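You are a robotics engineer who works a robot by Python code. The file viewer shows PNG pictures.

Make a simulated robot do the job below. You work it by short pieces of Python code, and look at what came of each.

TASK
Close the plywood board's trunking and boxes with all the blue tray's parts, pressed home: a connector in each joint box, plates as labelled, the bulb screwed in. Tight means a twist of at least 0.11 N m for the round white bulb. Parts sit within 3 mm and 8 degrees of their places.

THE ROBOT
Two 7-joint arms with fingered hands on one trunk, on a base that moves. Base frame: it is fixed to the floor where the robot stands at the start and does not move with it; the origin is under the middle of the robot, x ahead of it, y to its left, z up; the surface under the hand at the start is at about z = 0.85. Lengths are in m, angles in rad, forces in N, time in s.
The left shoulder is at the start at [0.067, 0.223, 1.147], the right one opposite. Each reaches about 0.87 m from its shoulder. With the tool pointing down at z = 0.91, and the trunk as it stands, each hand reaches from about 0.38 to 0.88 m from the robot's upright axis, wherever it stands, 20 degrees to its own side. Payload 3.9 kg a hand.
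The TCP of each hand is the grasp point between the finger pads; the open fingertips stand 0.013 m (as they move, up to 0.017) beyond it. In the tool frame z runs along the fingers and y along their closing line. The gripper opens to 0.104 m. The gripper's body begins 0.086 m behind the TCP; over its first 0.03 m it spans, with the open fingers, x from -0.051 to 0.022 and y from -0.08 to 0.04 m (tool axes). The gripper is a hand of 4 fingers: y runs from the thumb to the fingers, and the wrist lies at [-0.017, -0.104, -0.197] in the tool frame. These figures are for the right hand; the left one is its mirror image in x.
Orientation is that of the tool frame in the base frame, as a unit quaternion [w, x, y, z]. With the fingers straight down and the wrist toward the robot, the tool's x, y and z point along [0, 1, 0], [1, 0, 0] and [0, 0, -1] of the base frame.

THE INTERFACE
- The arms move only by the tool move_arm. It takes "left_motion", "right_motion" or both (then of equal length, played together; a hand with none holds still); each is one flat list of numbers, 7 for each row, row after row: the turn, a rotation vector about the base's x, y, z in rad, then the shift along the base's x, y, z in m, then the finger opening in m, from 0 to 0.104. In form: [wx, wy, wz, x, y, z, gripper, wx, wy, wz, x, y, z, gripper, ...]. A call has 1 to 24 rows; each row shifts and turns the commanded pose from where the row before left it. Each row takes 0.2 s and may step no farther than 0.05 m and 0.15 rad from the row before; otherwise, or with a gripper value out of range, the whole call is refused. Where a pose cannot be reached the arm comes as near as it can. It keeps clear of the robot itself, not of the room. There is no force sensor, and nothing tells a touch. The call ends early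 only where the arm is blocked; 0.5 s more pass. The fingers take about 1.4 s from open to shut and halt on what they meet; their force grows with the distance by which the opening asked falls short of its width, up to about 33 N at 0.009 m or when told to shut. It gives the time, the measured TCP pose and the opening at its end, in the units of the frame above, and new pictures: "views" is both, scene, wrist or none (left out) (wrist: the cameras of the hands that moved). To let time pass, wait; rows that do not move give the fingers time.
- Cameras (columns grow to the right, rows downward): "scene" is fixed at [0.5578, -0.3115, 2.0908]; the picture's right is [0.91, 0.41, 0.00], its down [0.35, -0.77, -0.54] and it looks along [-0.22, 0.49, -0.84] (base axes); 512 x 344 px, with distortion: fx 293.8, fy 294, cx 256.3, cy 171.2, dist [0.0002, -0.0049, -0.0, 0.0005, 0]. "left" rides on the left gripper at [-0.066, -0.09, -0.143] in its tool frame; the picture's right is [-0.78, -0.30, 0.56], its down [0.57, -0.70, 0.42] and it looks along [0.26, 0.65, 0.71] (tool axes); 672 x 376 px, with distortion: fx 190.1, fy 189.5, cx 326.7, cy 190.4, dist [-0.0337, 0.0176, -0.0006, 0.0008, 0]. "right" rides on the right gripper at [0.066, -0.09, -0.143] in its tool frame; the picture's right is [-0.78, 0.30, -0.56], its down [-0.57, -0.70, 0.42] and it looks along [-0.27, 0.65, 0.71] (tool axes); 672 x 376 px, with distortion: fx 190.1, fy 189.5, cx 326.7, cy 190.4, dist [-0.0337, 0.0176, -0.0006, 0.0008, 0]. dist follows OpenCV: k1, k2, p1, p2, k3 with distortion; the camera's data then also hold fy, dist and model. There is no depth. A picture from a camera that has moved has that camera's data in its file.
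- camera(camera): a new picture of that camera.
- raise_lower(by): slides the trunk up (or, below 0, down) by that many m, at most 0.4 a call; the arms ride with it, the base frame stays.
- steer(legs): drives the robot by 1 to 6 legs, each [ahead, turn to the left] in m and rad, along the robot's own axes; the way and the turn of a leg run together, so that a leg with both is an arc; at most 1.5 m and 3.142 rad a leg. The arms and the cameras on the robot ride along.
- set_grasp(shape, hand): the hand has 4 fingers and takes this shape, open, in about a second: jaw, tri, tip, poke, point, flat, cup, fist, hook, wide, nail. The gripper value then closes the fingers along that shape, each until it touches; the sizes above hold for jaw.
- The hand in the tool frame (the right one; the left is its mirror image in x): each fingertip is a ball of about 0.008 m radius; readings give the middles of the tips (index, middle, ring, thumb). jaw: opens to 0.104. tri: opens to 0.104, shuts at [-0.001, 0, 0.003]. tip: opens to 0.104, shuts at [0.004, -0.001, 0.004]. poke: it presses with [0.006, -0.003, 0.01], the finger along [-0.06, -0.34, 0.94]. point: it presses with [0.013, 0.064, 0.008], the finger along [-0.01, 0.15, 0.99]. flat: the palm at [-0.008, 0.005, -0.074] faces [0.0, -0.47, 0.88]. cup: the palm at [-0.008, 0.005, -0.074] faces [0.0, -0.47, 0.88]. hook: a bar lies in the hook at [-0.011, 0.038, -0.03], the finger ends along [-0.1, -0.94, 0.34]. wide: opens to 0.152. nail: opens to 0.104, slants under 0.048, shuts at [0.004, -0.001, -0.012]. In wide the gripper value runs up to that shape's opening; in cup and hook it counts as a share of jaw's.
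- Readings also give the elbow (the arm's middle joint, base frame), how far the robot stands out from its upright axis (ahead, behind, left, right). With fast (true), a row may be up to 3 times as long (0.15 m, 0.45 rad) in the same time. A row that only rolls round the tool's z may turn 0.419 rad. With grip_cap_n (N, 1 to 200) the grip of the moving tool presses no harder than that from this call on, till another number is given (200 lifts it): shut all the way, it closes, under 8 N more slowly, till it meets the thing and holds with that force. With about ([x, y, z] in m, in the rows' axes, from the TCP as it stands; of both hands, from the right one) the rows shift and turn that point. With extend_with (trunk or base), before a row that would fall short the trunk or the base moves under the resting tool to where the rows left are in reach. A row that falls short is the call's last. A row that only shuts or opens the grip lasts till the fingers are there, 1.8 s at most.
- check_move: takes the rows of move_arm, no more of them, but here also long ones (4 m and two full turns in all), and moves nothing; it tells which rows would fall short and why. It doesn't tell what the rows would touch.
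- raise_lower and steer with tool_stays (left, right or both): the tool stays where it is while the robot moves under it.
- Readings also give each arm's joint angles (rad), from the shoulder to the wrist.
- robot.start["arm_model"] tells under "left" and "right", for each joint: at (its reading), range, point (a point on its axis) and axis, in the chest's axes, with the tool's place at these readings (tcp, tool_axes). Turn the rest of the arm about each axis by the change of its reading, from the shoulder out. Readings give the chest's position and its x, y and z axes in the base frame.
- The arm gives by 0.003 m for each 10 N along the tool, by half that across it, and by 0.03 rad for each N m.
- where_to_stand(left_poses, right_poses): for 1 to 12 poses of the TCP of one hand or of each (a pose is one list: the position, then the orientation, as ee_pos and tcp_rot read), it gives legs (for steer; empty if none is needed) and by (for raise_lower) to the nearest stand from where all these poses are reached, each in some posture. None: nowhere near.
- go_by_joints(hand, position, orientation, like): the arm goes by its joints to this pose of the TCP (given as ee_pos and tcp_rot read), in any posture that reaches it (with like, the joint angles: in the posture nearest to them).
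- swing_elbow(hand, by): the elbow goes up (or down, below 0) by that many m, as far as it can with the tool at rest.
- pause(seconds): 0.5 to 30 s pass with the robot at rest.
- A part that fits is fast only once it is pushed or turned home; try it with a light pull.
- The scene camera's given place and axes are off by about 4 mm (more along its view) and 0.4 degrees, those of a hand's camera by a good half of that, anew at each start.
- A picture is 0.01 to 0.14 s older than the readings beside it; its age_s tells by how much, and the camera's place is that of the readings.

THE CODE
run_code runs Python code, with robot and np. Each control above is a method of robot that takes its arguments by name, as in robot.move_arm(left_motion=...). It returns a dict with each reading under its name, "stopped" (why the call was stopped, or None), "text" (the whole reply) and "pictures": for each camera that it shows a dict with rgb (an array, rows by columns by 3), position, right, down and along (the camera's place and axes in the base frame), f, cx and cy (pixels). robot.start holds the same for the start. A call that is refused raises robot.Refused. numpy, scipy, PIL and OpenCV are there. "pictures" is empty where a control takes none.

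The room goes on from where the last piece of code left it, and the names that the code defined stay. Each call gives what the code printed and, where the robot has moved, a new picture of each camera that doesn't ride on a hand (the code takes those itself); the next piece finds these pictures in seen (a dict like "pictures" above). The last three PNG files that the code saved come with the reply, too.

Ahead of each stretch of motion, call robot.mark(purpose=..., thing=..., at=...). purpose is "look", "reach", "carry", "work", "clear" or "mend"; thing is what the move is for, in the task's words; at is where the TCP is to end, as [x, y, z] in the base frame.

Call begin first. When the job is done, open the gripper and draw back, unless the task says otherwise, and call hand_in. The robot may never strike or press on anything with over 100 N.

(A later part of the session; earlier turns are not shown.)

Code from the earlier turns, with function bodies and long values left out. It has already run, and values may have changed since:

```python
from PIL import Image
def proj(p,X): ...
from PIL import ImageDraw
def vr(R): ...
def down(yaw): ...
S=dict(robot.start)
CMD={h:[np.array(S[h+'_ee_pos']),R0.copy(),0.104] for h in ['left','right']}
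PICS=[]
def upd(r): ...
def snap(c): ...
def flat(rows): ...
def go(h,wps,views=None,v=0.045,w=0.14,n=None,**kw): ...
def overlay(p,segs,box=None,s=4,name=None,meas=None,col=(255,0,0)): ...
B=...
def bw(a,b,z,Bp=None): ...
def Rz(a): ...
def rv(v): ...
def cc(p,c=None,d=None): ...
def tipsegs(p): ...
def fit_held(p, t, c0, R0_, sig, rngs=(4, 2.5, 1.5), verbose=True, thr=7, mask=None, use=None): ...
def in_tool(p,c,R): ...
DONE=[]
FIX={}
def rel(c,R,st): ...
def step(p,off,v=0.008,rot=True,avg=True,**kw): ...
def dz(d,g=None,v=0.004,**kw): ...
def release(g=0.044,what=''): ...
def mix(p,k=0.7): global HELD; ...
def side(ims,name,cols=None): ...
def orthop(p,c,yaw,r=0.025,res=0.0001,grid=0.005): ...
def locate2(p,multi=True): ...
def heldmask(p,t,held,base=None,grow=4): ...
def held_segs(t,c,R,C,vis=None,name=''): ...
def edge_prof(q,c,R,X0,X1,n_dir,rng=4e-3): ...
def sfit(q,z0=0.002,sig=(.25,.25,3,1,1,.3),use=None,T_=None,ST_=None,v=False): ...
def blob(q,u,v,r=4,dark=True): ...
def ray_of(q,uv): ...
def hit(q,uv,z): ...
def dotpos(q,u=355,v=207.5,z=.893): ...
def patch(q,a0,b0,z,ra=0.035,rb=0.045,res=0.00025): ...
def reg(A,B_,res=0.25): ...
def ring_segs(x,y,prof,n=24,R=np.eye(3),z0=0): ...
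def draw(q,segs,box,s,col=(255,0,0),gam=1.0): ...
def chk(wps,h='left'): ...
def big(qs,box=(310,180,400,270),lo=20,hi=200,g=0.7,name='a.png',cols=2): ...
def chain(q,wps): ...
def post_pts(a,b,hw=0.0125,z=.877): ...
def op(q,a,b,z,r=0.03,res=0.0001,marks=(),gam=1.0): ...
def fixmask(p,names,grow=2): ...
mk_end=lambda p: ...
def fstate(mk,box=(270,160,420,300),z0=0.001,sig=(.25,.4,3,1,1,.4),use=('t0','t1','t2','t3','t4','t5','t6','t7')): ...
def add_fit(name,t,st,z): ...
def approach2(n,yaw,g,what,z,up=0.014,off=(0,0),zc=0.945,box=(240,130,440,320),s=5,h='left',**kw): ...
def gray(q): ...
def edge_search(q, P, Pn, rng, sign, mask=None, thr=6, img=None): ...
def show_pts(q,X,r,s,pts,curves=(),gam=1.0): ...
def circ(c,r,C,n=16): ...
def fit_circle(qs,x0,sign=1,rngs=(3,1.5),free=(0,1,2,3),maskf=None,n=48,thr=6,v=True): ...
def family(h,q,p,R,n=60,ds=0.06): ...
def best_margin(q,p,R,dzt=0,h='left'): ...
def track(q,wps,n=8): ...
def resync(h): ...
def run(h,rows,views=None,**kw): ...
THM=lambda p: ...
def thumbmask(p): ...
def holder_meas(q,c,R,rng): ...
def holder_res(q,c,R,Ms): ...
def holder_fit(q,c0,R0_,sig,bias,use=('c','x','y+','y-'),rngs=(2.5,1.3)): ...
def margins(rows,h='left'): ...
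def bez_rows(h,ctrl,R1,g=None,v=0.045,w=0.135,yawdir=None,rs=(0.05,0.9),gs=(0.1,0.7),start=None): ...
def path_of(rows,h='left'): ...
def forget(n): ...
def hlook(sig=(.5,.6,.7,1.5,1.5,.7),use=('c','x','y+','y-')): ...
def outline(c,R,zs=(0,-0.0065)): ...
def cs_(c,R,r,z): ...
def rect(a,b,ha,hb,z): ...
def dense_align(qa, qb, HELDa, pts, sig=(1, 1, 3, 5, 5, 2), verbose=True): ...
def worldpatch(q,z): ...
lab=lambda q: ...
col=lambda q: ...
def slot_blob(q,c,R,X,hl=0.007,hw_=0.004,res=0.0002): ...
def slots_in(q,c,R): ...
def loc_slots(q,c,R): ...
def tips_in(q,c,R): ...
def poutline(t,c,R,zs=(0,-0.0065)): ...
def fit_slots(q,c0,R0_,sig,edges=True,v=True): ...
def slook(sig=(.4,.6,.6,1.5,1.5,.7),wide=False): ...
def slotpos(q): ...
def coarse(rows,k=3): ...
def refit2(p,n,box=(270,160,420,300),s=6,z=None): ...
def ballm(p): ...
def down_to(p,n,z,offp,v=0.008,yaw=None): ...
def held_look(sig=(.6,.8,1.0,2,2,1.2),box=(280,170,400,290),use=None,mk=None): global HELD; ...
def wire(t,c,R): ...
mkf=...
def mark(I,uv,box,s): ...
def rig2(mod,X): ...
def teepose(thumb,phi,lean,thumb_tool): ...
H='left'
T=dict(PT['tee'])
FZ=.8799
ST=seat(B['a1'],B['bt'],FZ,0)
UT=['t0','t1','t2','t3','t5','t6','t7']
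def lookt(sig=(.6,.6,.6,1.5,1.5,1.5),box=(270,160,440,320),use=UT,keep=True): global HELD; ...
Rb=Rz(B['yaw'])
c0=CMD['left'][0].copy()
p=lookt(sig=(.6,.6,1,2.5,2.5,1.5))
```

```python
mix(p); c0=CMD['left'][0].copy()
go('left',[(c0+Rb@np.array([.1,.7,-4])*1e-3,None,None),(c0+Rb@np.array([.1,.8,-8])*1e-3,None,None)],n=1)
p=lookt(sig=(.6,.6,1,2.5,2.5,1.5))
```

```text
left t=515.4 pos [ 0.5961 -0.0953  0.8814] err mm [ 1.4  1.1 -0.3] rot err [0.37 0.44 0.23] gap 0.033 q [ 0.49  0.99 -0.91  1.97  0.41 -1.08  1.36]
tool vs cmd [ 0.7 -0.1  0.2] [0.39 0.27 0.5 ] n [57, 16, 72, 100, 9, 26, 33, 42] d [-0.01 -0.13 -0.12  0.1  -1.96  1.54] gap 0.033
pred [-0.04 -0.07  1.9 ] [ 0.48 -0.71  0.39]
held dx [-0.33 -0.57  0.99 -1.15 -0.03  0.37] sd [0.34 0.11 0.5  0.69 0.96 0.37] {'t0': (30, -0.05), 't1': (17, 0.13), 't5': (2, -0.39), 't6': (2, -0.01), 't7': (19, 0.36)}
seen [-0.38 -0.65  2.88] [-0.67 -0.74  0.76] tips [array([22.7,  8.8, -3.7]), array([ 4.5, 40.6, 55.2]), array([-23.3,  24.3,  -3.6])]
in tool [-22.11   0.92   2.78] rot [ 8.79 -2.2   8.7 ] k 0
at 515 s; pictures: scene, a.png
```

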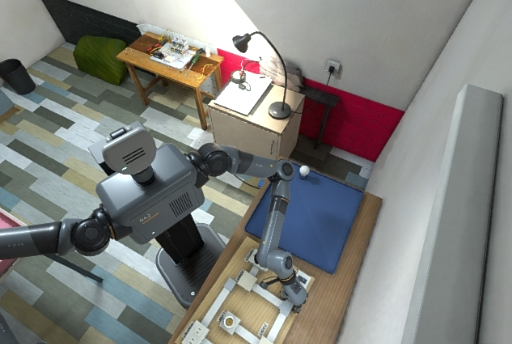

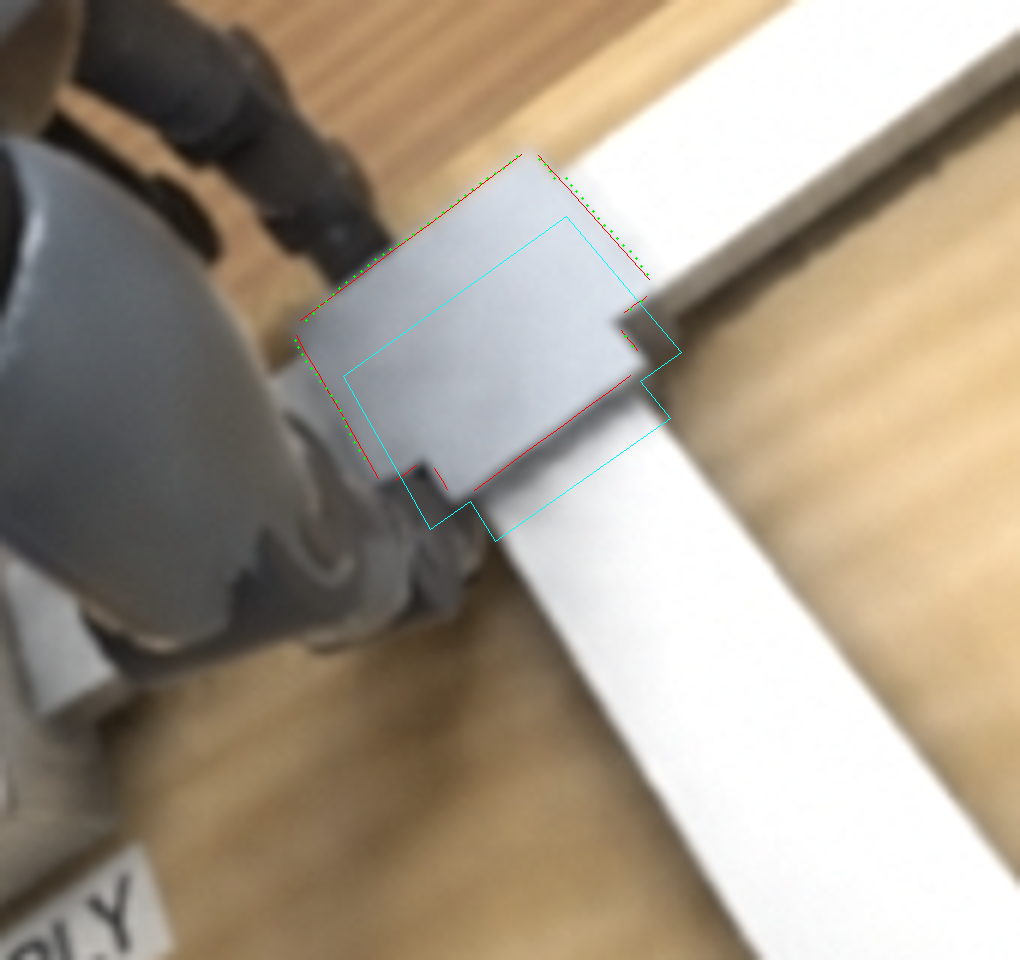

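```python
release(0.046,'tee')
e=np.array([.0007,-.0003,0]); R1=down(-17)
tgt=ST[0]+[0,0,.021]-R1@np.array([-.0035,0,0])-e
c0=CMD['left'][0].copy()
robot.mark(purpose='reach',thing='tee',at=[float(x) for x in tgt])
go('left',[(c0+[0,0,.012],None,None),(c0+[0,0,.024],None,None),((c0+tgt)/2*[1,1,0]+[0,0,.908],rv(vr(R1@CMD['left'][1].T)*.5)@CMD['left'][1],0.025),(tgt+[0,0,.004],R1,0.005),(tgt,R1,0.0)],n=1,grip_cap_n=20)
def seatlook(z0=0.002,name='a.png'):
    p=snap('left'); p['mask']=heldmask(p,T,in_tool(p,*ST)); p['skip']=tuple(DONE); tp,tR=locate2(p)
    print('tool',tp.round(4),'vs cmd',((tp-CMD[H][0])*1e3).round(1),'gap',S['left_finger_gap'],np.round(p['tips'][[0,3]]*1e3,1).tolist())
    c,R=fit_held(p,dict(T,ch='rgb'),ST[0]+[0,0,z0],ST[1],(.4,.4,3,1.5,1.5,.6),rngs=(2.4,1.3),mask=mkf(p),thr=4,use=UT)
    print('seatfit',*rel(c,R,ST),'tips',tips_in(p,*ST)); overlay(cc(p),held_segs(T,*ST,cc(p)['position'])[0],(260,170,420,320),6,name,p['hmeas']); return p
p=seatlook()
```

```text
left t=516.7 pos [ 0.5962 -0.0953  0.8814] err mm [ 1.5  1.1 -0.3] rot err [0.37 0.44 0.23] gap 0.0455 q [ 0.49  0.99 -0.91  1.97  0.41 -1.08  1.36]
left t=518.2 pos [ 0.5903 -0.1158  0.9015] err mm [-0.7 -1.9  0.6] rot err [0.39 0.43 0.17] gap 0.0128 q [ 0.63  0.91 -1.    1.96  0.39 -1.31  1.33]
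tool [ 0.5913 -0.1155  0.9005] vs cmd [ 0.4 -1.6 -0.4] gap 0.0128 [[-8.5, 10.8, 4.3], [-0.2, -17.5, 2.6]]
held dx [ 0.15 -0.89 -1.79 -1.29 -0.01  0.52] sd [0.38 0.19 0.66 0.71 0.94 0.37] {'t0': (19, 0.01), 't5': (2, 0.02), 't6': (2, -0.07), 't7': (18, 0.23)}
seatfit [ 0.15 -0.89  0.21] [-1.29 -0.01  0.52] tips [array([ 9.8, -7.9, 16.2]), array([-1.5, 13.9, 67.2]), array([-16.9,   4.5,  18.1])]
at 518 s; pictures: scene, a.png
```

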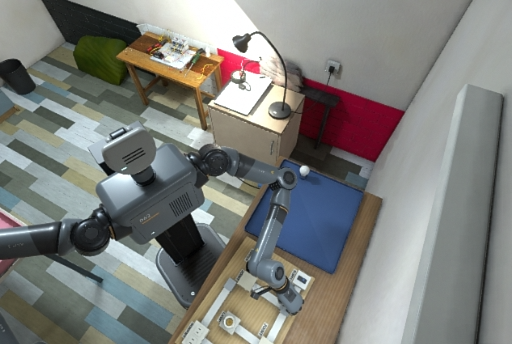

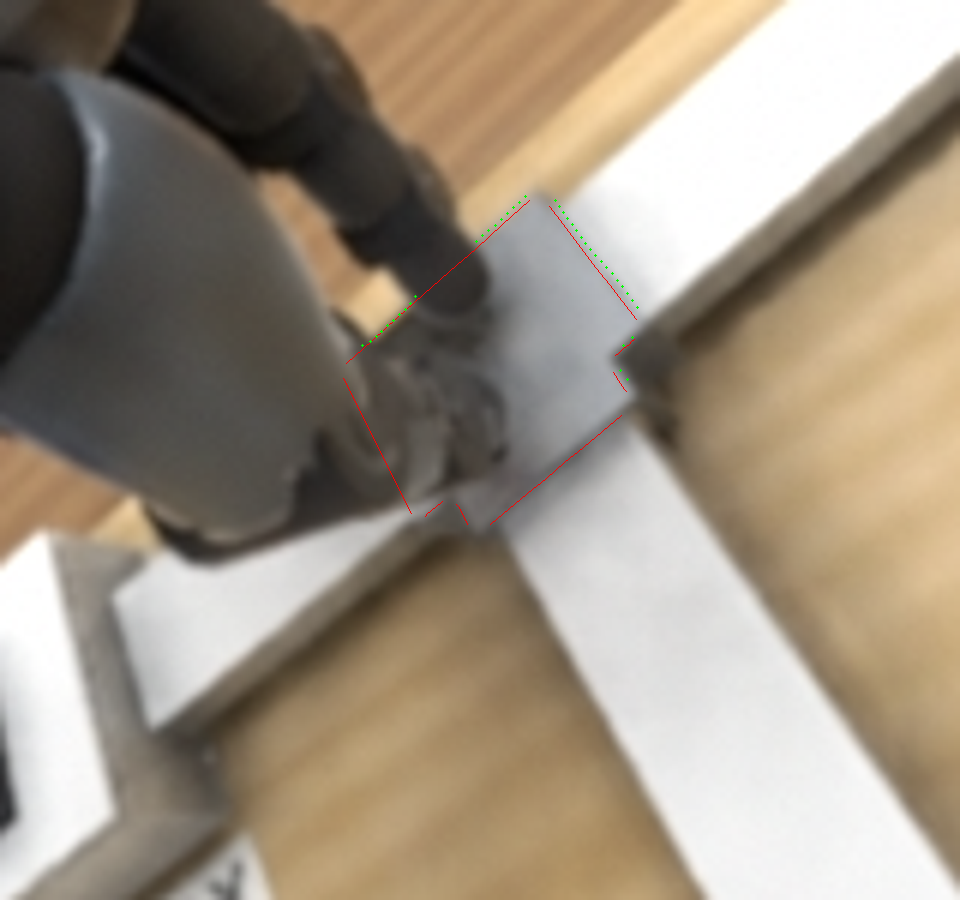

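```python
robot.mark(purpose='work',thing='tee',at=[float(x) for x in CMD['left'][0]+[0,0,-.008]])
go('left',[(CMD['left'][0]+Rb@np.array([.001,.001,-.0095]),None,None)],v=0.0035); p=seatlook(name='b.png')
dz(-7,v=0.0035); p=seatlook(z0=0)
```

```text
left t=519.5 pos [ 0.5907 -0.1164  0.8959] err mm [-1.4 -3.4  4.5] rot err [-0.02  0.41  0.01] gap 0.0 q [ 0.63  0.91 -1.    1.94  0.39 -1.29  1.33]
tool [ 0.5912 -0.1159  0.8964] vs cmd [-0.8 -2.9  5. ] gap 0.0 [[-7.2, 0.4, 3.4], [1.7, -7.1, 2.9]]
held dx [ 0.04 -0.54 -2.2  -0.59 -0.09 -0.05] sd [0.38 0.19 0.75 1.35 0.93 0.39] {'t0': (9, 0.02), 't5': (2, -0.01), 't6': (2, 0.03), 't7': (18, 0.12)}
seatfit [ 0.04 -0.54 -0.2 ] [-0.59 -0.09 -0.05] tips [array([-0.3, -5.5, 13.1]), array([-2.7, 13.2, 65.9]), array([-6.4,  4.4, 13.6])]
left t=521.2 pos [ 0.5898 -0.1142  0.8943] err mm [-2.3 -1.2  9.9] rot err [-0.11  0.34  0.01] gap 0.0 q [ 0.62  0.9  -1.    1.93  0.38 -1.28  1.33]
tool [ 0.5913 -0.1151  0.893 ] vs cmd [-0.7 -2.1  8.6] gap 0.0 [[-6.4, -7.3, -1.2], [5.2, 1.7, -1.0]]
held dx [ 0.09 -0.54 -0.25 -0.11  0.44 -0.06] sd [0.38 0.19 0.72 1.28 0.91 0.38] {'t0': (10, 0.02), 't5': (2, -0.19), 't6': (2, -0.07), 't7': (18, 0.25)}
seatfit [ 0.09 -0.54 -0.25] [-0.11  0.44 -0.06] tips [array([-7.8, -2.7, 14.4]), array([ 0.1, 14.3, 68.9]), array([ 2.8,  7.4, 14.1])]
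at 521 s; pictures: scene, b.png, a.png
```

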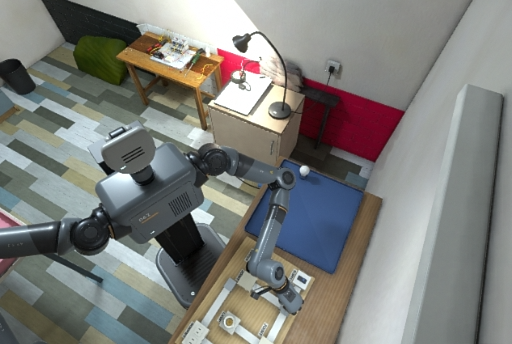

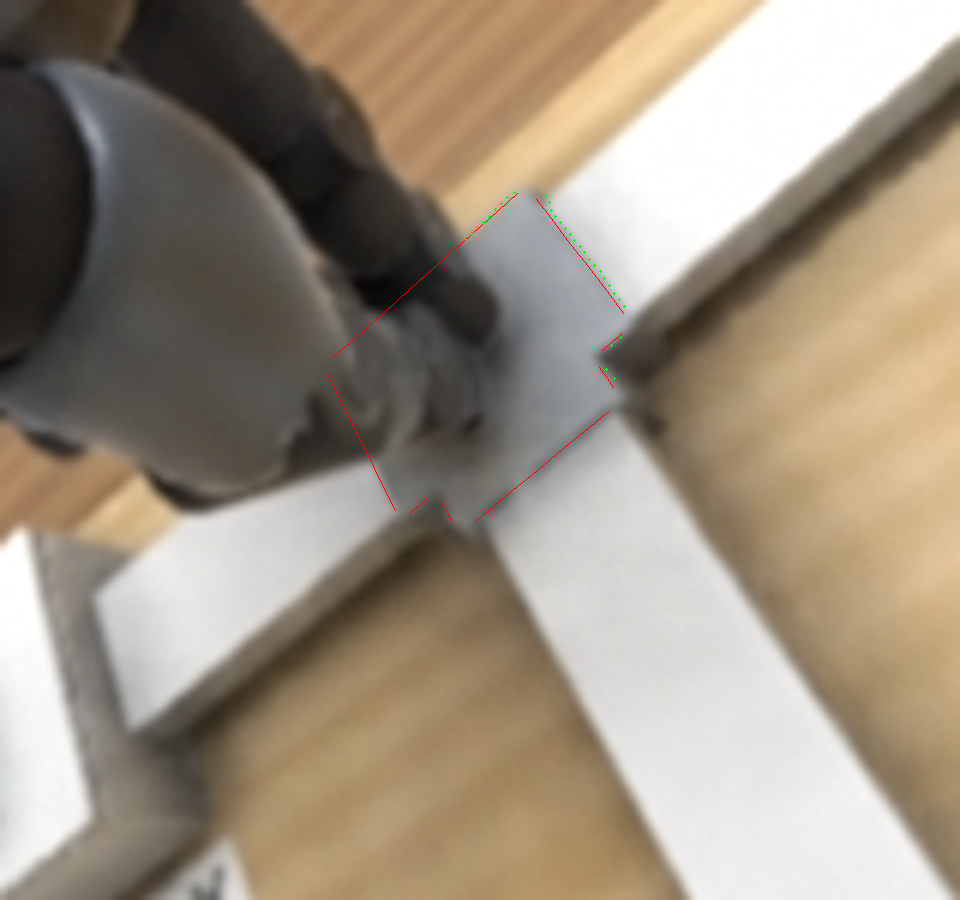

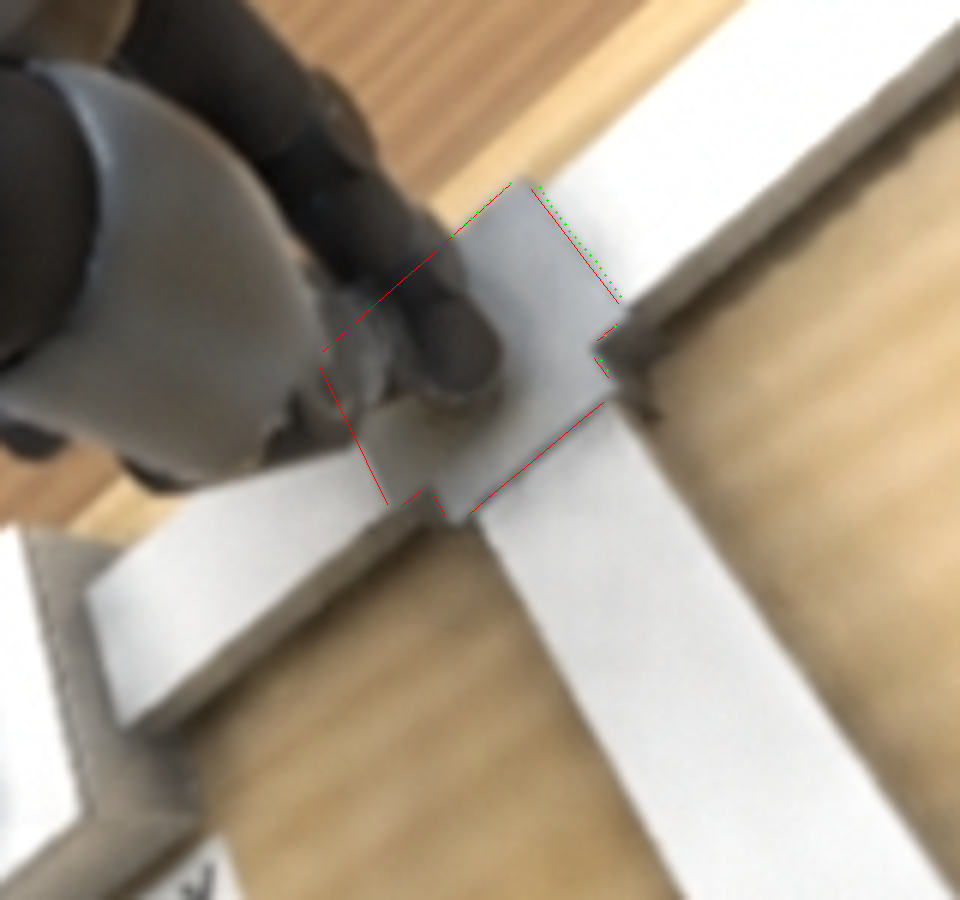

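```python
robot.mark(purpose='clear',thing='tee',at=[float(x) for x in CMD['left'][0]+[0,0,.024]])
go('left',[(CMD['left'][0]+[0,0,.014],None,0.0),(CMD['left'][0]+[0,0,.024],None,0.03)],v=0.012); p=seatlook(z0=0)
ids=[q_['id'] for q_ in PICS[-12:] if q_['cam']=='left']; print(ids)
side([orthop(PICS[i],ST[0],B['yaw'],r=.035,res=.00014) for i in (ids[-4],ids[-3],ids[-2],ids[-1])],'b.png',2)
```

```text
left t=522.3 pos [ 0.5926 -0.1143  0.9081] err mm [ 0.5 -1.3 -0.3] rot err [0.07 0.48 0.17] gap 0.0203 q [ 0.64  0.92 -0.98  1.96  0.41 -1.32  1.32]
tool [ 0.5926 -0.1146  0.9087] vs cmd [ 0.6 -1.6  0.3] gap 0.0203 [[-7.9, 15.9, 4.1], [4.0, -17.9, 2.1]]
held dx [ 0.08 -0.34 -0.3   0.66  0.52 -0.21] sd [0.37 0.19 0.7  0.77 0.97 0.37] {'t0': (26, -0.05), 't5': (2, -0.09), 't6': (2, -0.09), 't7': (18, 0.11)}
seatfit [ 0.08 -0.34 -0.3 ] [ 0.66  0.52 -0.21] tips [array([16.1, -7. , 24.5]), array([-1.2, 15.1, 77. ]), array([-15.5,   9.8,  26.8])]
[316, 317, 318, 319, 320, 321, 322, 323, 324, 325, 326, 327]
at 522 s; pictures: scene, a.png, b.png
```

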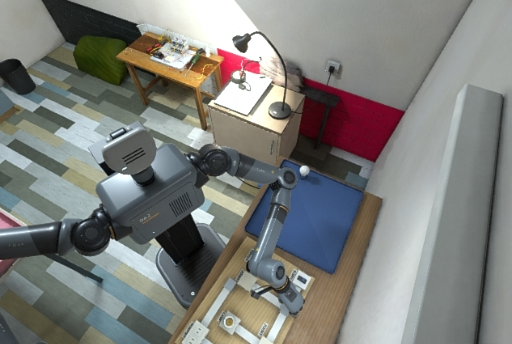

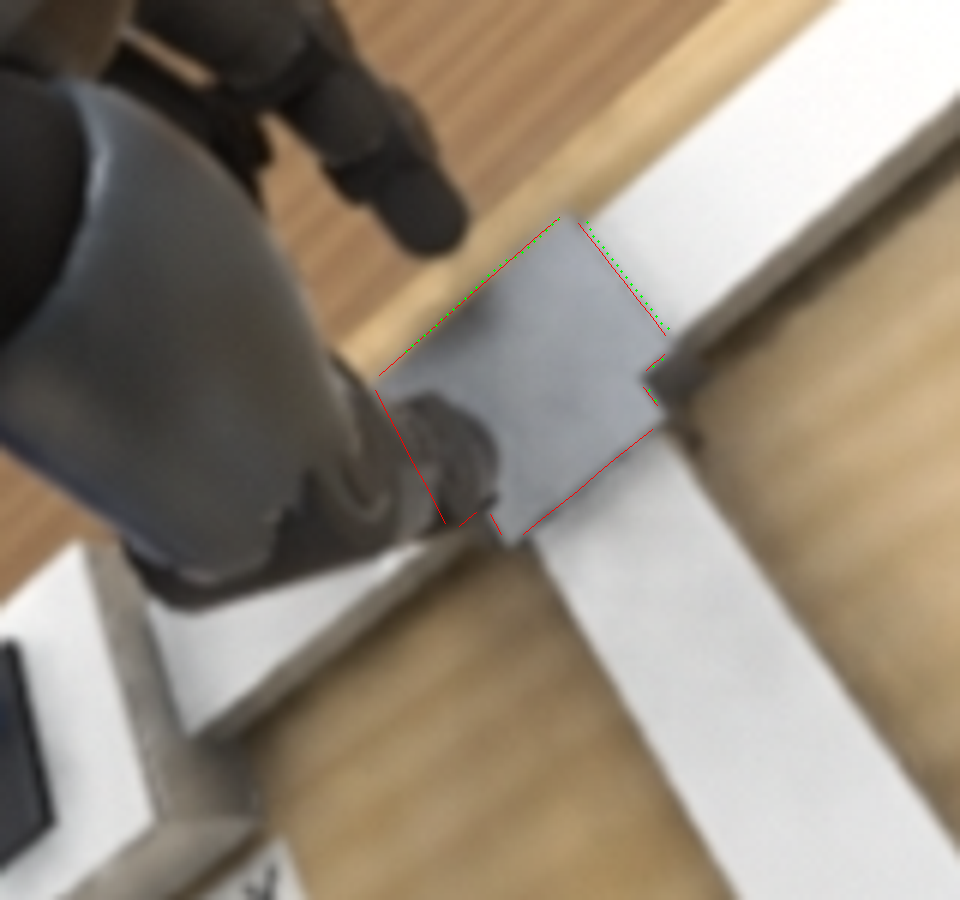

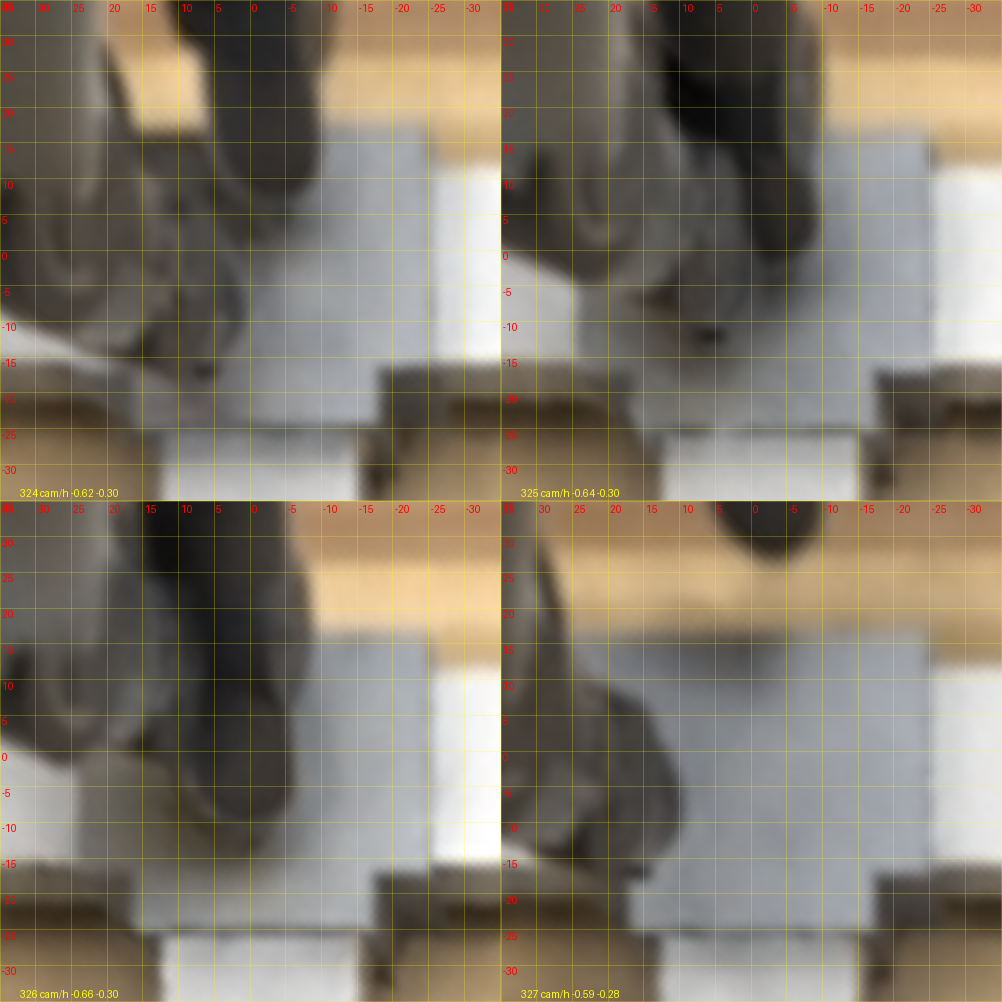

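```python
add_fit('tee',T,ST,FZ)
try: DONE.append('tee')
except Exception as e:
    try: DONE.add('tee')
    except Exception as e2: print(e2)
print(DONE)
Xb=np.array([0.449,0.479,0.89])
c_=[]
for q_ in PICS:
    if q_['cam']=='scene': continue
    try:
        k=cc(q_); uv=proj(k,Xb[None])[0]; d=np.linalg.norm(k['position']-Xb)
        if 20<uv[0]<650 and 20<uv[1]<356 and d<0.33: c_.append((q_['id'],round(d,3),uv.round().tolist(),(k['position']-Xb).round(2).tolist()))
    except Exception as e: pass
for x in c_: print(x)
```

```text
['C', 'G', 'E', 'B', 'H', 'D', 'A', 'F', 'tee']
(1, np.float64(0.294), [321.0, 247.0], [-0.13, -0.13, 0.23])
(186, np.float64(0.286), [208.0, 298.0], [-0.13, -0.22, 0.13])
(187, np.float64(0.308), [178.0, 306.0], [-0.13, -0.25, 0.12])
(235, np.float64(0.2), [290.0, 307.0], [-0.09, 0.11, 0.15])
(236, np.float64(0.182), [267.0, 307.0], [-0.09, 0.11, 0.12])
(237, np.float64(0.181), [267.0, 308.0], [-0.09, 0.11, 0.12])
(238, np.float64(0.202), [293.0, 310.0], [-0.09, 0.1, 0.15])
(287, np.float64(0.196), [395.0, 156.0], [0.05, 0.11, 0.15])
(288, np.float64(0.181), [380.0, 144.0], [0.04, 0.12, 0.13])
(289, np.float64(0.179), [383.0, 144.0], [0.05, 0.11, 0.13])
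(290, np.float64(0.201), [392.0, 160.0], [0.05, 0.11, 0.16])
(291, np.float64(0.168), [399.0, 165.0], [0.04, 0.09, 0.14])
(292, np.float64(0.162), [394.0, 151.0], [0.04, 0.1, 0.12])
(293, np.float64(0.162), [394.0, 152.0], [0.04, 0.09, 0.12])
(294, np.float64(0.188), [404.0, 171.0], [0.04, 0.1, 0.16])
(295, np.float64(0.149), [544.0, 200.0], [0.06, 0.01, 0.13])
(296, np.float64(0.187), [444.0, 139.0], [0.08, 0.08, 0.15])
(297, np.float64(0.145), [480.0, 329.0], [0.0, -0.01, 0.14])
(298, np.float64(0.125), [480.0, 335.0], [0.0, -0.01, 0.12])
(299, np.float64(0.125), [480.0, 335.0], [0.0, -0.01, 0.12])
(300, np.float64(0.157), [475.0, 341.0], [-0.0, -0.02, 0.16])
at 522 s; pictures: none, as the robot has not moved
```

```python
def bulbsegs(q,c,r=.024):
    k=cc(q); s=list(circ(np.array(c),r,k['position'])); return s
ims=[]
for i in (1,186,236,289,292,295,298,300,296):
    q=PICS[i]; k=cc(q); uv=proj(k,Xb[None])[0]; d=np.linalg.norm(k['position']-Xb); h=int(190*.055/d*(1+.0))
    box=(int(uv[0]-h),int(uv[1]-h),int(uv[0]+h),int(uv[1]+h)); I=draw(q,bulbsegs(q,(.449,.479,.905)),box,8).resize((440,440)); ImageDraw.Draw(I).text((4,4),str(i),fill=(255,255,0)); ims.append(I)
side(ims,'a.png',3)
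```

```text
at 522 s; pictures: a.png
```

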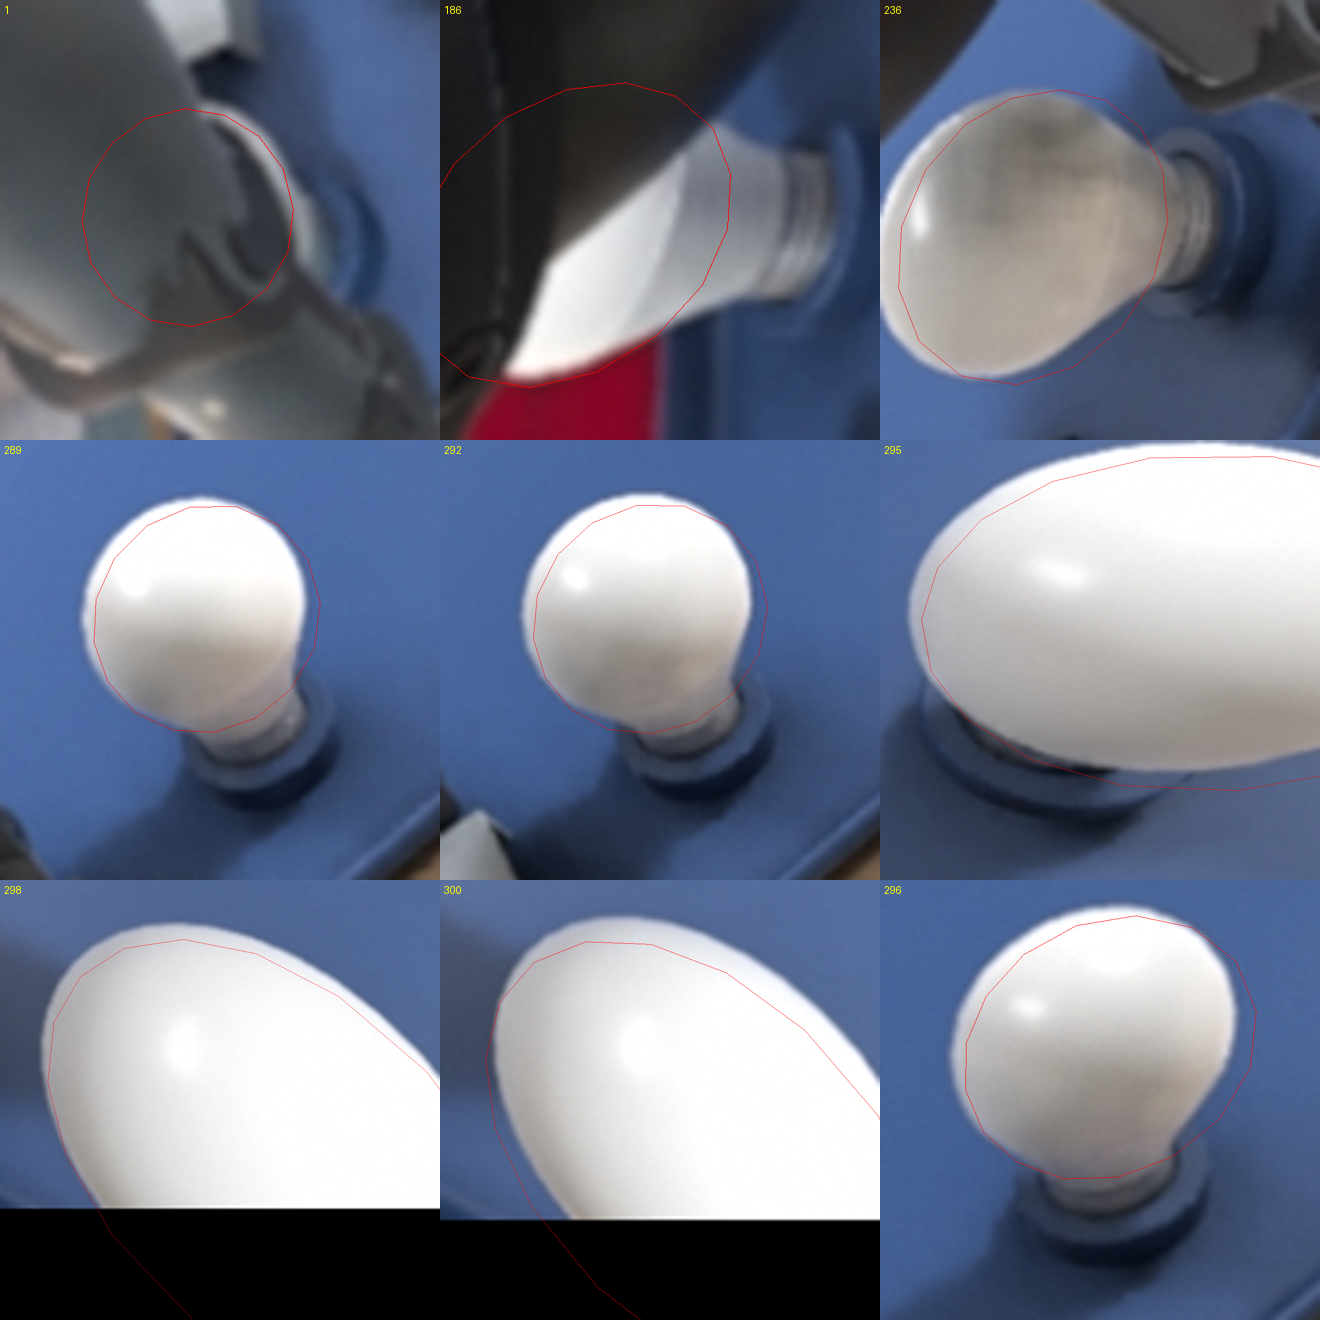

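```python
from scipy.ndimage import map_coordinates
from scipy.optimize import least_squares
def sil(k,c,r,n=72):
    v=k['position']-c; d=np.linalg.norm(v); v=v/d; a=np.cross(v,[0,0,1.]); a/=np.linalg.norm(a); b=np.cross(v,a)
    th=np.linspace(0,2*np.pi,n,endpoint=False); U=np.outer(np.cos(th),a)+np.outer(np.sin(th),b)
    return c+v*r*r/d+U*r*np.sqrt(1-r*r/d/d),U
def sph_meas(q,c,r,rng,zmin=-.35,mask=None,thr=12,ch=0):
    k=cc(q); X,U=sil(k,c,r); uv=proj(k,X); n=proj(k,X+U*1e-4)-uv; tg=np.roll(uv,-1,0)-np.roll(uv,1,0); nn=np.c_[tg[:,1],-tg[:,0]]; nn*=np.sign((nn*n).sum(1))[:,None]; nn/=np.linalg.norm(nn,axis=1)[:,None]
    im=np.asarray(q['rgb']).astype(float); im=im[...,ch] if isinstance(ch,int) else im@np.array(ch); s=np.arange(-rng-1,rng+1.01,.25); out=[]
    for i in range(len(X)):
        if X[i,2]-c[2]<zmin*r: continue
        pts=uv[i]+s[:,None]*nn[i]
        if pts.min()<2 or pts[:,0].max()>669 or pts[:,1].max()>373: continue
        if mask is not None and mask[pts[:,1].astype(int),pts[:,0].astype(int)].any(): continue
        v=map_coordinates(im,[pts[:,1],pts[:,0]],order=1); g=v[:-8]-v[8:]; j=int(np.argmax(g))
        if g[j]<thr*2 or j in(0,len(g)-1): continue
        w=np.clip(g-.6*g[j],0,None)*(abs(np.arange(len(g))-j)<8); ss=(w*s[4:-4]).sum()/w.sum(); out.append(uv[i]+ss*nn[i])
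    return np.array(out)
def rays(q,uv): return np.array([ray_of(q,u) for u in uv])
```

```text
at 522 s; pictures: none, as the robot has not moved
```

```python
def sph_fit(qs,c,r,rngs=(6,3,2),free=(0,1,2,3),masks=None,zmin=-.35,prior=None,v=True,ch=0,thr=12):
    x=np.r_[c,r].astype(float); free=list(free)
    for rng in rngs:
        M=[]
        for j,q in enumerate(qs):
            m=sph_meas(q,x[:3],x[3],rng,zmin,None if masks is None else masks[j],ch=ch,thr=thr); q['sm']=m
            if len(m): D=np.array([ray_of(q,u)[1] for u in m]); D/=np.linalg.norm(D,axis=1)[:,None]; M.append((cc(q)['position'],D))
        x0=x.copy()
        def res(y,sep=False):
            z=x0.copy(); z[free]=y*1e-3; o=[(np.linalg.norm(np.cross(z[:3]-o_,D),axis=1)-z[3])*1e3 for o_,D in M]
            if sep: return o
            if prior is not None: o.append((z[:3]-prior[0])*1e3/np.array(prior[1])*.5)
            return np.concatenate(o)
        s=least_squares(res,x[free]*1e3,loss='soft_l1',f_scale=.4); x[free]=s.x*1e-3
    if v: print('sphere',x.round(4),[(len(o),round(float(np.median(o)),2),round(float(np.std(o)),2)) for o in res(s.x,True)])
    return x
qs=[PICS[i] for i in (235,236,237,238,287,288,289,290,291,292,293,294,295,296,297,298,300)]
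x=sph_fit(qs,(.449,.479,.907),.024)
for grp in ((235,236,237,238),(287,288,289,290,291,292,293,294),(295,296),(297,298,300)):
    sph_fit([PICS[i] for i in grp],x[:3],x[3],free=(0,1,2))
BULB=x.copy()
ims=[]
for i in (186,236,238,289,292,296):
    q=PICS[i]; k=cc(q); uv=proj(k,Xb[None])[0]; d=np.linalg.norm(k['position']-Xb); h=int(190*.06/d)
    segs=[]; X,_=sil(k,x[:3],x[3]); segs+=[(X[j-1],X[j]) for j in range(len(X))]
    for z,r in ((.8605,.014),(.8605,.02),(.872,.013)):
        C=np.array([[x[0]+r*np.cos(t),x[1]+r*np.sin(t),z] for t in np.linspace(0,2*np.pi,30)]); segs+=[(C[j-1],C[j]) for j in range(1,30,2)]
    box=(int(uv[0]-h),int(uv[1]-h),int(uv[0]+h),int(uv[1]+h)); I=draw(q,segs,box,8).resize((500,500),Image.LANCZOS); ImageDraw.Draw(I).text((4,4),str(i),fill=(255,255,0)); ims.append(I)
side(ims,'a.png',3)
```

```text
sphere [0.4493 0.4766 0.9077 0.0231] [(51, 0.3, 0.54), (34, 0.38, 0.66), (46, 0.42, 0.59), (51, 0.46, 0.75), (53, -0.52, 0.69), (51, -0.32, 0.56), (51, -0.15, 0.31), (51, -0.56, 0.78), (51, 0.12, 0.84), (53, -0.03, 0.12), (53, -0.01, 0.14), (55, 0.38, 0.32), (64, -0.02, 0.16), (53, -0.03, 0.24), (50, 0.12, 0.25), (45, -0.03, 0.25), (8, -0.0, 0.45)]
sphere [0.4499 0.4761 0.9085 0.0231] [(51, -0.08, 0.14), (48, 0.21, 0.4), (49, 0.02, 0.21), (46, -0.13, 0.78)]
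sphere [0.4492 0.4767 0.9074 0.0231] [(53, -0.55, 0.72), (51, -0.17, 0.37), (51, -0.01, 0.32), (53, -0.56, 0.68), (54, 0.17, 0.78), (53, 0.08, 0.25), (53, 0.07, 0.22), (55, 0.37, 0.33)]
sphere [0.4495 0.4764 0.9076 0.0231] [(71, -0.08, 0.08), (53, 0.02, 0.09)]
sphere [0.4494 0.4765 0.9075 0.0231] [(51, 0.11, 0.21), (46, -0.09, 0.27), (9, -0.1, 0.49)]
at 522 s; pictures: a.png
```

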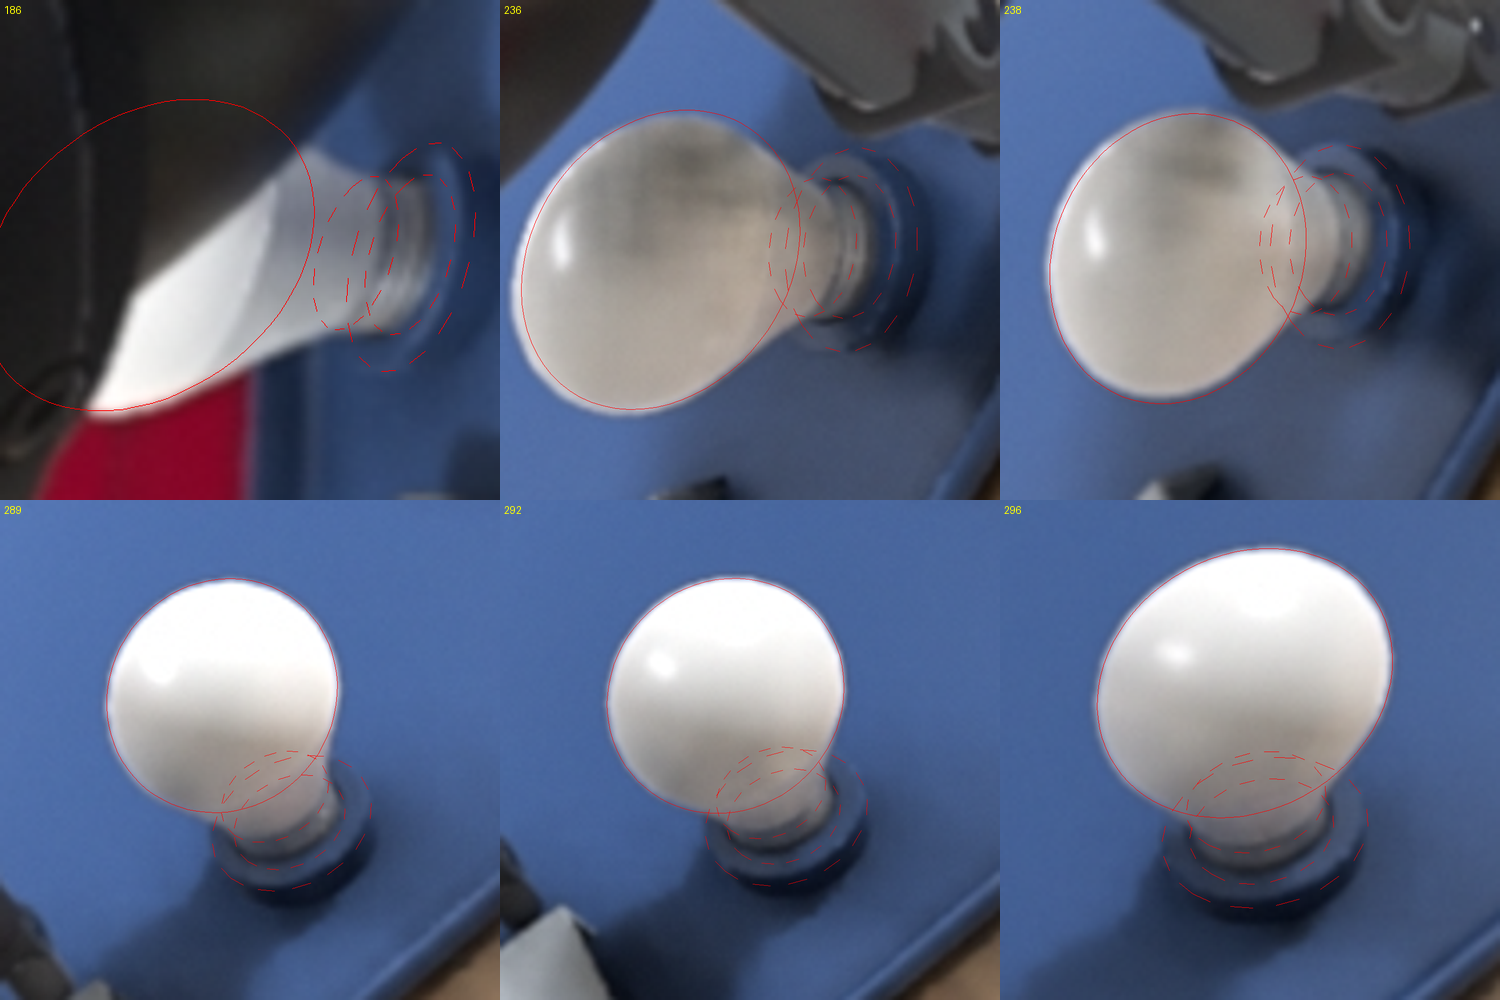

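```python
HC=bw(B['a3'],B['bj'],.919); print(HC, FIX.keys())
if 'holder' in FIX: print({k:v for k,v in FIX['holder'].items() if k in 'x y z yaw'.split()})
q0=np.array(S['left_joint angles']); p0=CMD['left'][0]
for yp,yh in ((20,10),(30,30),(10,0),(40,20)):
    print(yp,yh)
    q1=chain(q0,[(p0,-17),((.59,0,.99),-10),((.55,.3,1.0),yp),((.4494,.4765,.97),yp),((.4494,.4765,.914),yp)])
    q2=chain(q1,[((.4494,.4765,.914),yp),((.4494,.4765,.98),yp),((.54,.25,1.03),yp),((.52,0,1.04),yh),((HC[0],HC[1],1.0),yh),((HC[0],HC[1],.965),yh)])
    P_=(HC[0],HC[1],.965); chain(q2,[(P_,y) for y in np.arange(yh,-231,-30)])
```

```text
[ 0.41881306 -0.25057051  0.919     ] dict_keys(['lidC', 'lidG', 'lidE', 'lidB', 'lidH', 'lidD', 'lidA', 'lidF', 'cov1', 'switch', 'cov2', 'end', 'holder', 'sock', 'elb', 'tee'])
{'x': np.float64(0.41881306243599037), 'y': np.float64(-0.2505705065486829), 'yaw': np.float64(-7.94999565107515), 'z': 0.8932}
20 10
   [(0.0, 0.27), (0.0, 0.09), (0.0, 0.11), (0.0, 0.24)] [-0.25  0.06  1.11  2.2   0.42 -1.49 -0.18] [0.12 0.24 0.96]
   [(0.0, 0.22), (0.0, 0.0), (0.0385, 0.0), (0.288, 0.0), (0.3106, 0.0)] [-1.15  2.57  1.22  2.18  1.23 -1.42  2.65] [0.39 0.24 1.39]
   [(0.3066, 0.0), (0.2493, 0.0), (0.1972, 0.0), (0.1959, 0.0), (0.248, 0.0), (0.3004, 0.0), (0.3417, 0.0), (0.3679, 0.0)] [-1.15  2.57  1.33  1.58  2.44 -1.5  -2.41] [0.39 0.24 1.39]
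30 30
   [(0.0, 0.27), (0.0, 0.09), (0.0, 0.11), (0.0, 0.22)] [-0.32  0.05  1.02  2.22  0.3  -1.44  0.05] [0.11 0.24 0.96]
   [(0.0, 0.2), (0.0, 0.0), (0.0209, 0.0), (0.3205, 0.0), (0.3404, 0.0)] [-1.15  2.57  1.27  2.1   1.47 -1.52  2.89] [0.39 0.24 1.39]
   [(0.3374, 0.0), (0.2884, 0.0), (0.23, 0.0), (0.1856, 0.0), (0.2124, 0.0), (0.2662, 0.0), (0.3157, 0.0), (0.3521, 0.0)] [-1.15  2.57  1.31  1.53  2.57 -1.41 -2.21] [0.39 0.24 1.39]
10 0
   [(0.0, 0.27), (0.0, 0.09), (0.0, 0.12), (0.0, 0.27)] [-0.29  0.11  1.14  2.17  0.58 -1.52 -0.32] [0.12 0.25 0.97]
   [(0.0, 0.25), (0.0, 0.01), (0.0414, 0.0), (0.0162, 0.0), (0.0, 0.42)] [ 1.7   0.56 -1.79  2.06  1.04 -1.51  2.41] [0.45 0.06 1.31]
   [(0.0, 0.34), (0.0, 0.33), (0.0, 0.33), (0.0, 0.4), (0.0, 0.6), (0.0, 0.49), (0.0, 0.4)] [ 1.69  0.34 -1.67  1.19  2.4  -1.61 -2.16] [0.42 0.   1.29]
40 20
   [(0.0, 0.27), (0.0, 0.08), (0.0, 0.11), (0.0, 0.21)] [-0.36  0.06  0.93  2.22  0.17 -1.43  0.29] [0.1  0.24 0.97]
   [(0.0, 0.2), (0.0, 0.01), (0.018, 0.0), (0.3054, 0.0), (0.3265, 0.0)] [-1.15  2.57  1.25  2.14  1.35 -1.47  2.77] [0.39 0.24 1.39]
   [(0.323, 0.0), (0.269, 0.0), (0.2123, 0.0), (0.1834, 0.0), (0.2299, 0.0), (0.2837, 0.0), (0.3295, 0.0), (0.3609, 0.0)] [-1.15  2.57  1.32  1.55  2.5  -1.46 -2.31] [0.39 0.24 1.39]
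at 522 s; pictures: none, as the robot has not moved
```

```python
def chk2(wps,h='left',ln=260):
    p0,R0_,g=CMD[h]; rows=[]; y0=np.degrees(np.arctan2(R0_[1,1],R0_[0,1]))
    for pp,y in wps:
        rows.append([0,0,np.radians(y-y0)]+list(np.array(pp)-p0)+[g]); p0,y0=np.array(pp),y
    print(robot.check_move(**{h+'_motion':flat(np.array(rows))})['text'][:ln])
BP=np.array([.4494,.4765,.9137])
for yp,yh,ye in ((20,0,-200),(10,10,-200),(0,0,-220),(0,20,-200),(0,40,-200)):
    w=[((.61,0,.99),-12),((.59,.25,1.0),yp/2),(BP+[0,0,.06],yp),(BP,yp),(BP+[0,0,.06],yp),((.58,.3,1.02),yp),((.60,.05,1.04),yh),((HC[0],HC[1],1.02),yh),((HC[0],HC[1],.965),yh),((HC[0],HC[1],.965),-90),((HC[0],HC[1],.965),ye)]
    print(yp,yh,ye,end=' '); chk2(w)
    if yh==0: q_=chain(q0,[(p0,-17)]+w[:4]); q_=chain(q_,w[3:])
```

```text
20 0 -200 every row is in reach
left fingertips at the last pose, as now bent (base frame): [[0.403, -0.236, 0.961], [0.418, -0.262, 1.012], [0.415, -0.281, 1.02], [0.438, -0.261, 0.963]]
   [(0.0, 0.33), (0.0, 0.19), (0.0, 0.14), (0.0, 0.23)] [-0.26  0.06  1.11  2.2   0.42 -1.49 -0.18] [0.12 0.24 0.96]
   [(0.0, 0.23), (0.0, 0.15), (0.0, 0.13), (0.0, 0.1), (0.0, 0.4), (0.0, 0.32), (0.0, 0.13)] [ 1.73  0.35 -2.06  0.99 -0.46  1.52  0.72] [0.43 0.01 1.29]
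10 10 -200 every row is in reach
left fingertips at the last pose, as now bent (base frame): [[0.403, -0.236, 0.961], [0.418, -0.262, 1.012], [0.415, -0.281, 1.02], [0.438, -0.261, 0.963]]
0 0 -220 every row is in reach
left fingertips at the last pose, as now bent (base frame): [[0.41, -0.231, 0.961], [0.414, -0.261, 1.012], [0.405, -0.278, 1.02], [0.433, -0.267, 0.963]]
   [(0.0, 0.33), (0.0, 0.2), (0.0, 0.17), (0.0, 0.31)] [-0.38  0.18  1.13  2.13  0.77 -1.51 -0.43] [0.1  0.28 0.98]
   [(0.0, 0.3), (0.0, 0.19), (0.0, 0.14), (0.0, 0.1), (0.0, 0.4), (0.0, 0.32), (0.0, 0.1)] [ 1.77  0.24 -2.11  0.9  -0.54  1.65  0.44] [ 0.41 -0.02  1.29]
0 20 -200 every row is in reach
left fingertips at the last pose, as now bent (base frame): [[0.403, -0.236, 0.961], [0.418, -0.262, 1.012], [0.415, -0.281, 1.02], [0.438, -0.261, 0.963]]
0 40 -200 every row is in reach
left fingertips at the last pose, as now bent (base frame): [[0.403, -0.236, 0.961], [0.418, -0.262, 1.012], [0.415, -0.281, 1.02], [0.438, -0.261, 0.963]]
at 522 s; pictures: scene
```

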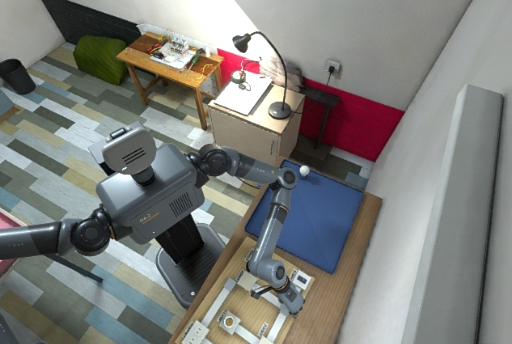

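```python
what='bulb'; robot.mark(purpose='reach',thing='bulb',at=[float(x) for x in BP])
upd(robot.set_grasp(shape='tri',hand='left')); CMD['left'][2]=0.104
rows=bez_rows('left',[(0.60,-0.10,1.0),(0.64,0.2,1.0),(0.47,0.46,1.03),BP+[0,.001,.042]],down(0),g=0.068); print(len(rows),margins(rows)); print(np.array(path_of(rows)).round(3)[::2].tolist())
tx=robot.check_move(left_motion=flat(np.vstack([coarse(rows),[[0,0,0,0,0,-.042,.068]]])))['text']; print(tx[:100])
if tx.startswith('every'):
    run('left',rows); p=snap('left'); p['d']=np.zeros(6)
    x=sph_fit([p],BULB[:3],BULB[3],rngs=(4,2),free=(0,1,2),prior=(BULB[:3],(2,2,.4)),masks=[mkf(p)])
    X,_=sil(cc(p),x[:3],x[3]); draw(p,[(X[j-1],X[j]) for j in range(len(X))]+tipsegs(p),(260,140,440,320),5).save('a.png')
```

```text
17 ([0.49, 0.4, 0.32, 0.26, 0.21, 0.17, 0.14, 0.12, 0.11, 0.1, 0.11, 0.13, 0.16, 0.2, 0.25, 0.3, 0.32], array([-0.64,  0.35,  1.05,  2.19,  0.97, -1.39, -0.21]))
[[0.595, -0.104, 0.929], [0.599, -0.03, 0.968], [0.595, 0.052, 0.985], [0.584, 0.135, 0.995], [0.565, 0.217, 1.001], [0.54, 0.298, 1.002], [0.509, 0.376, 0.999], [0.47, 0.449, 0.983], [0.449, 0.477, 0.956]]
left hand would fall short: row 5, 6, 7 (row 5: joint 2 at its end (1 is at the shoulder); short by
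at 524 s; pictures: scene
```

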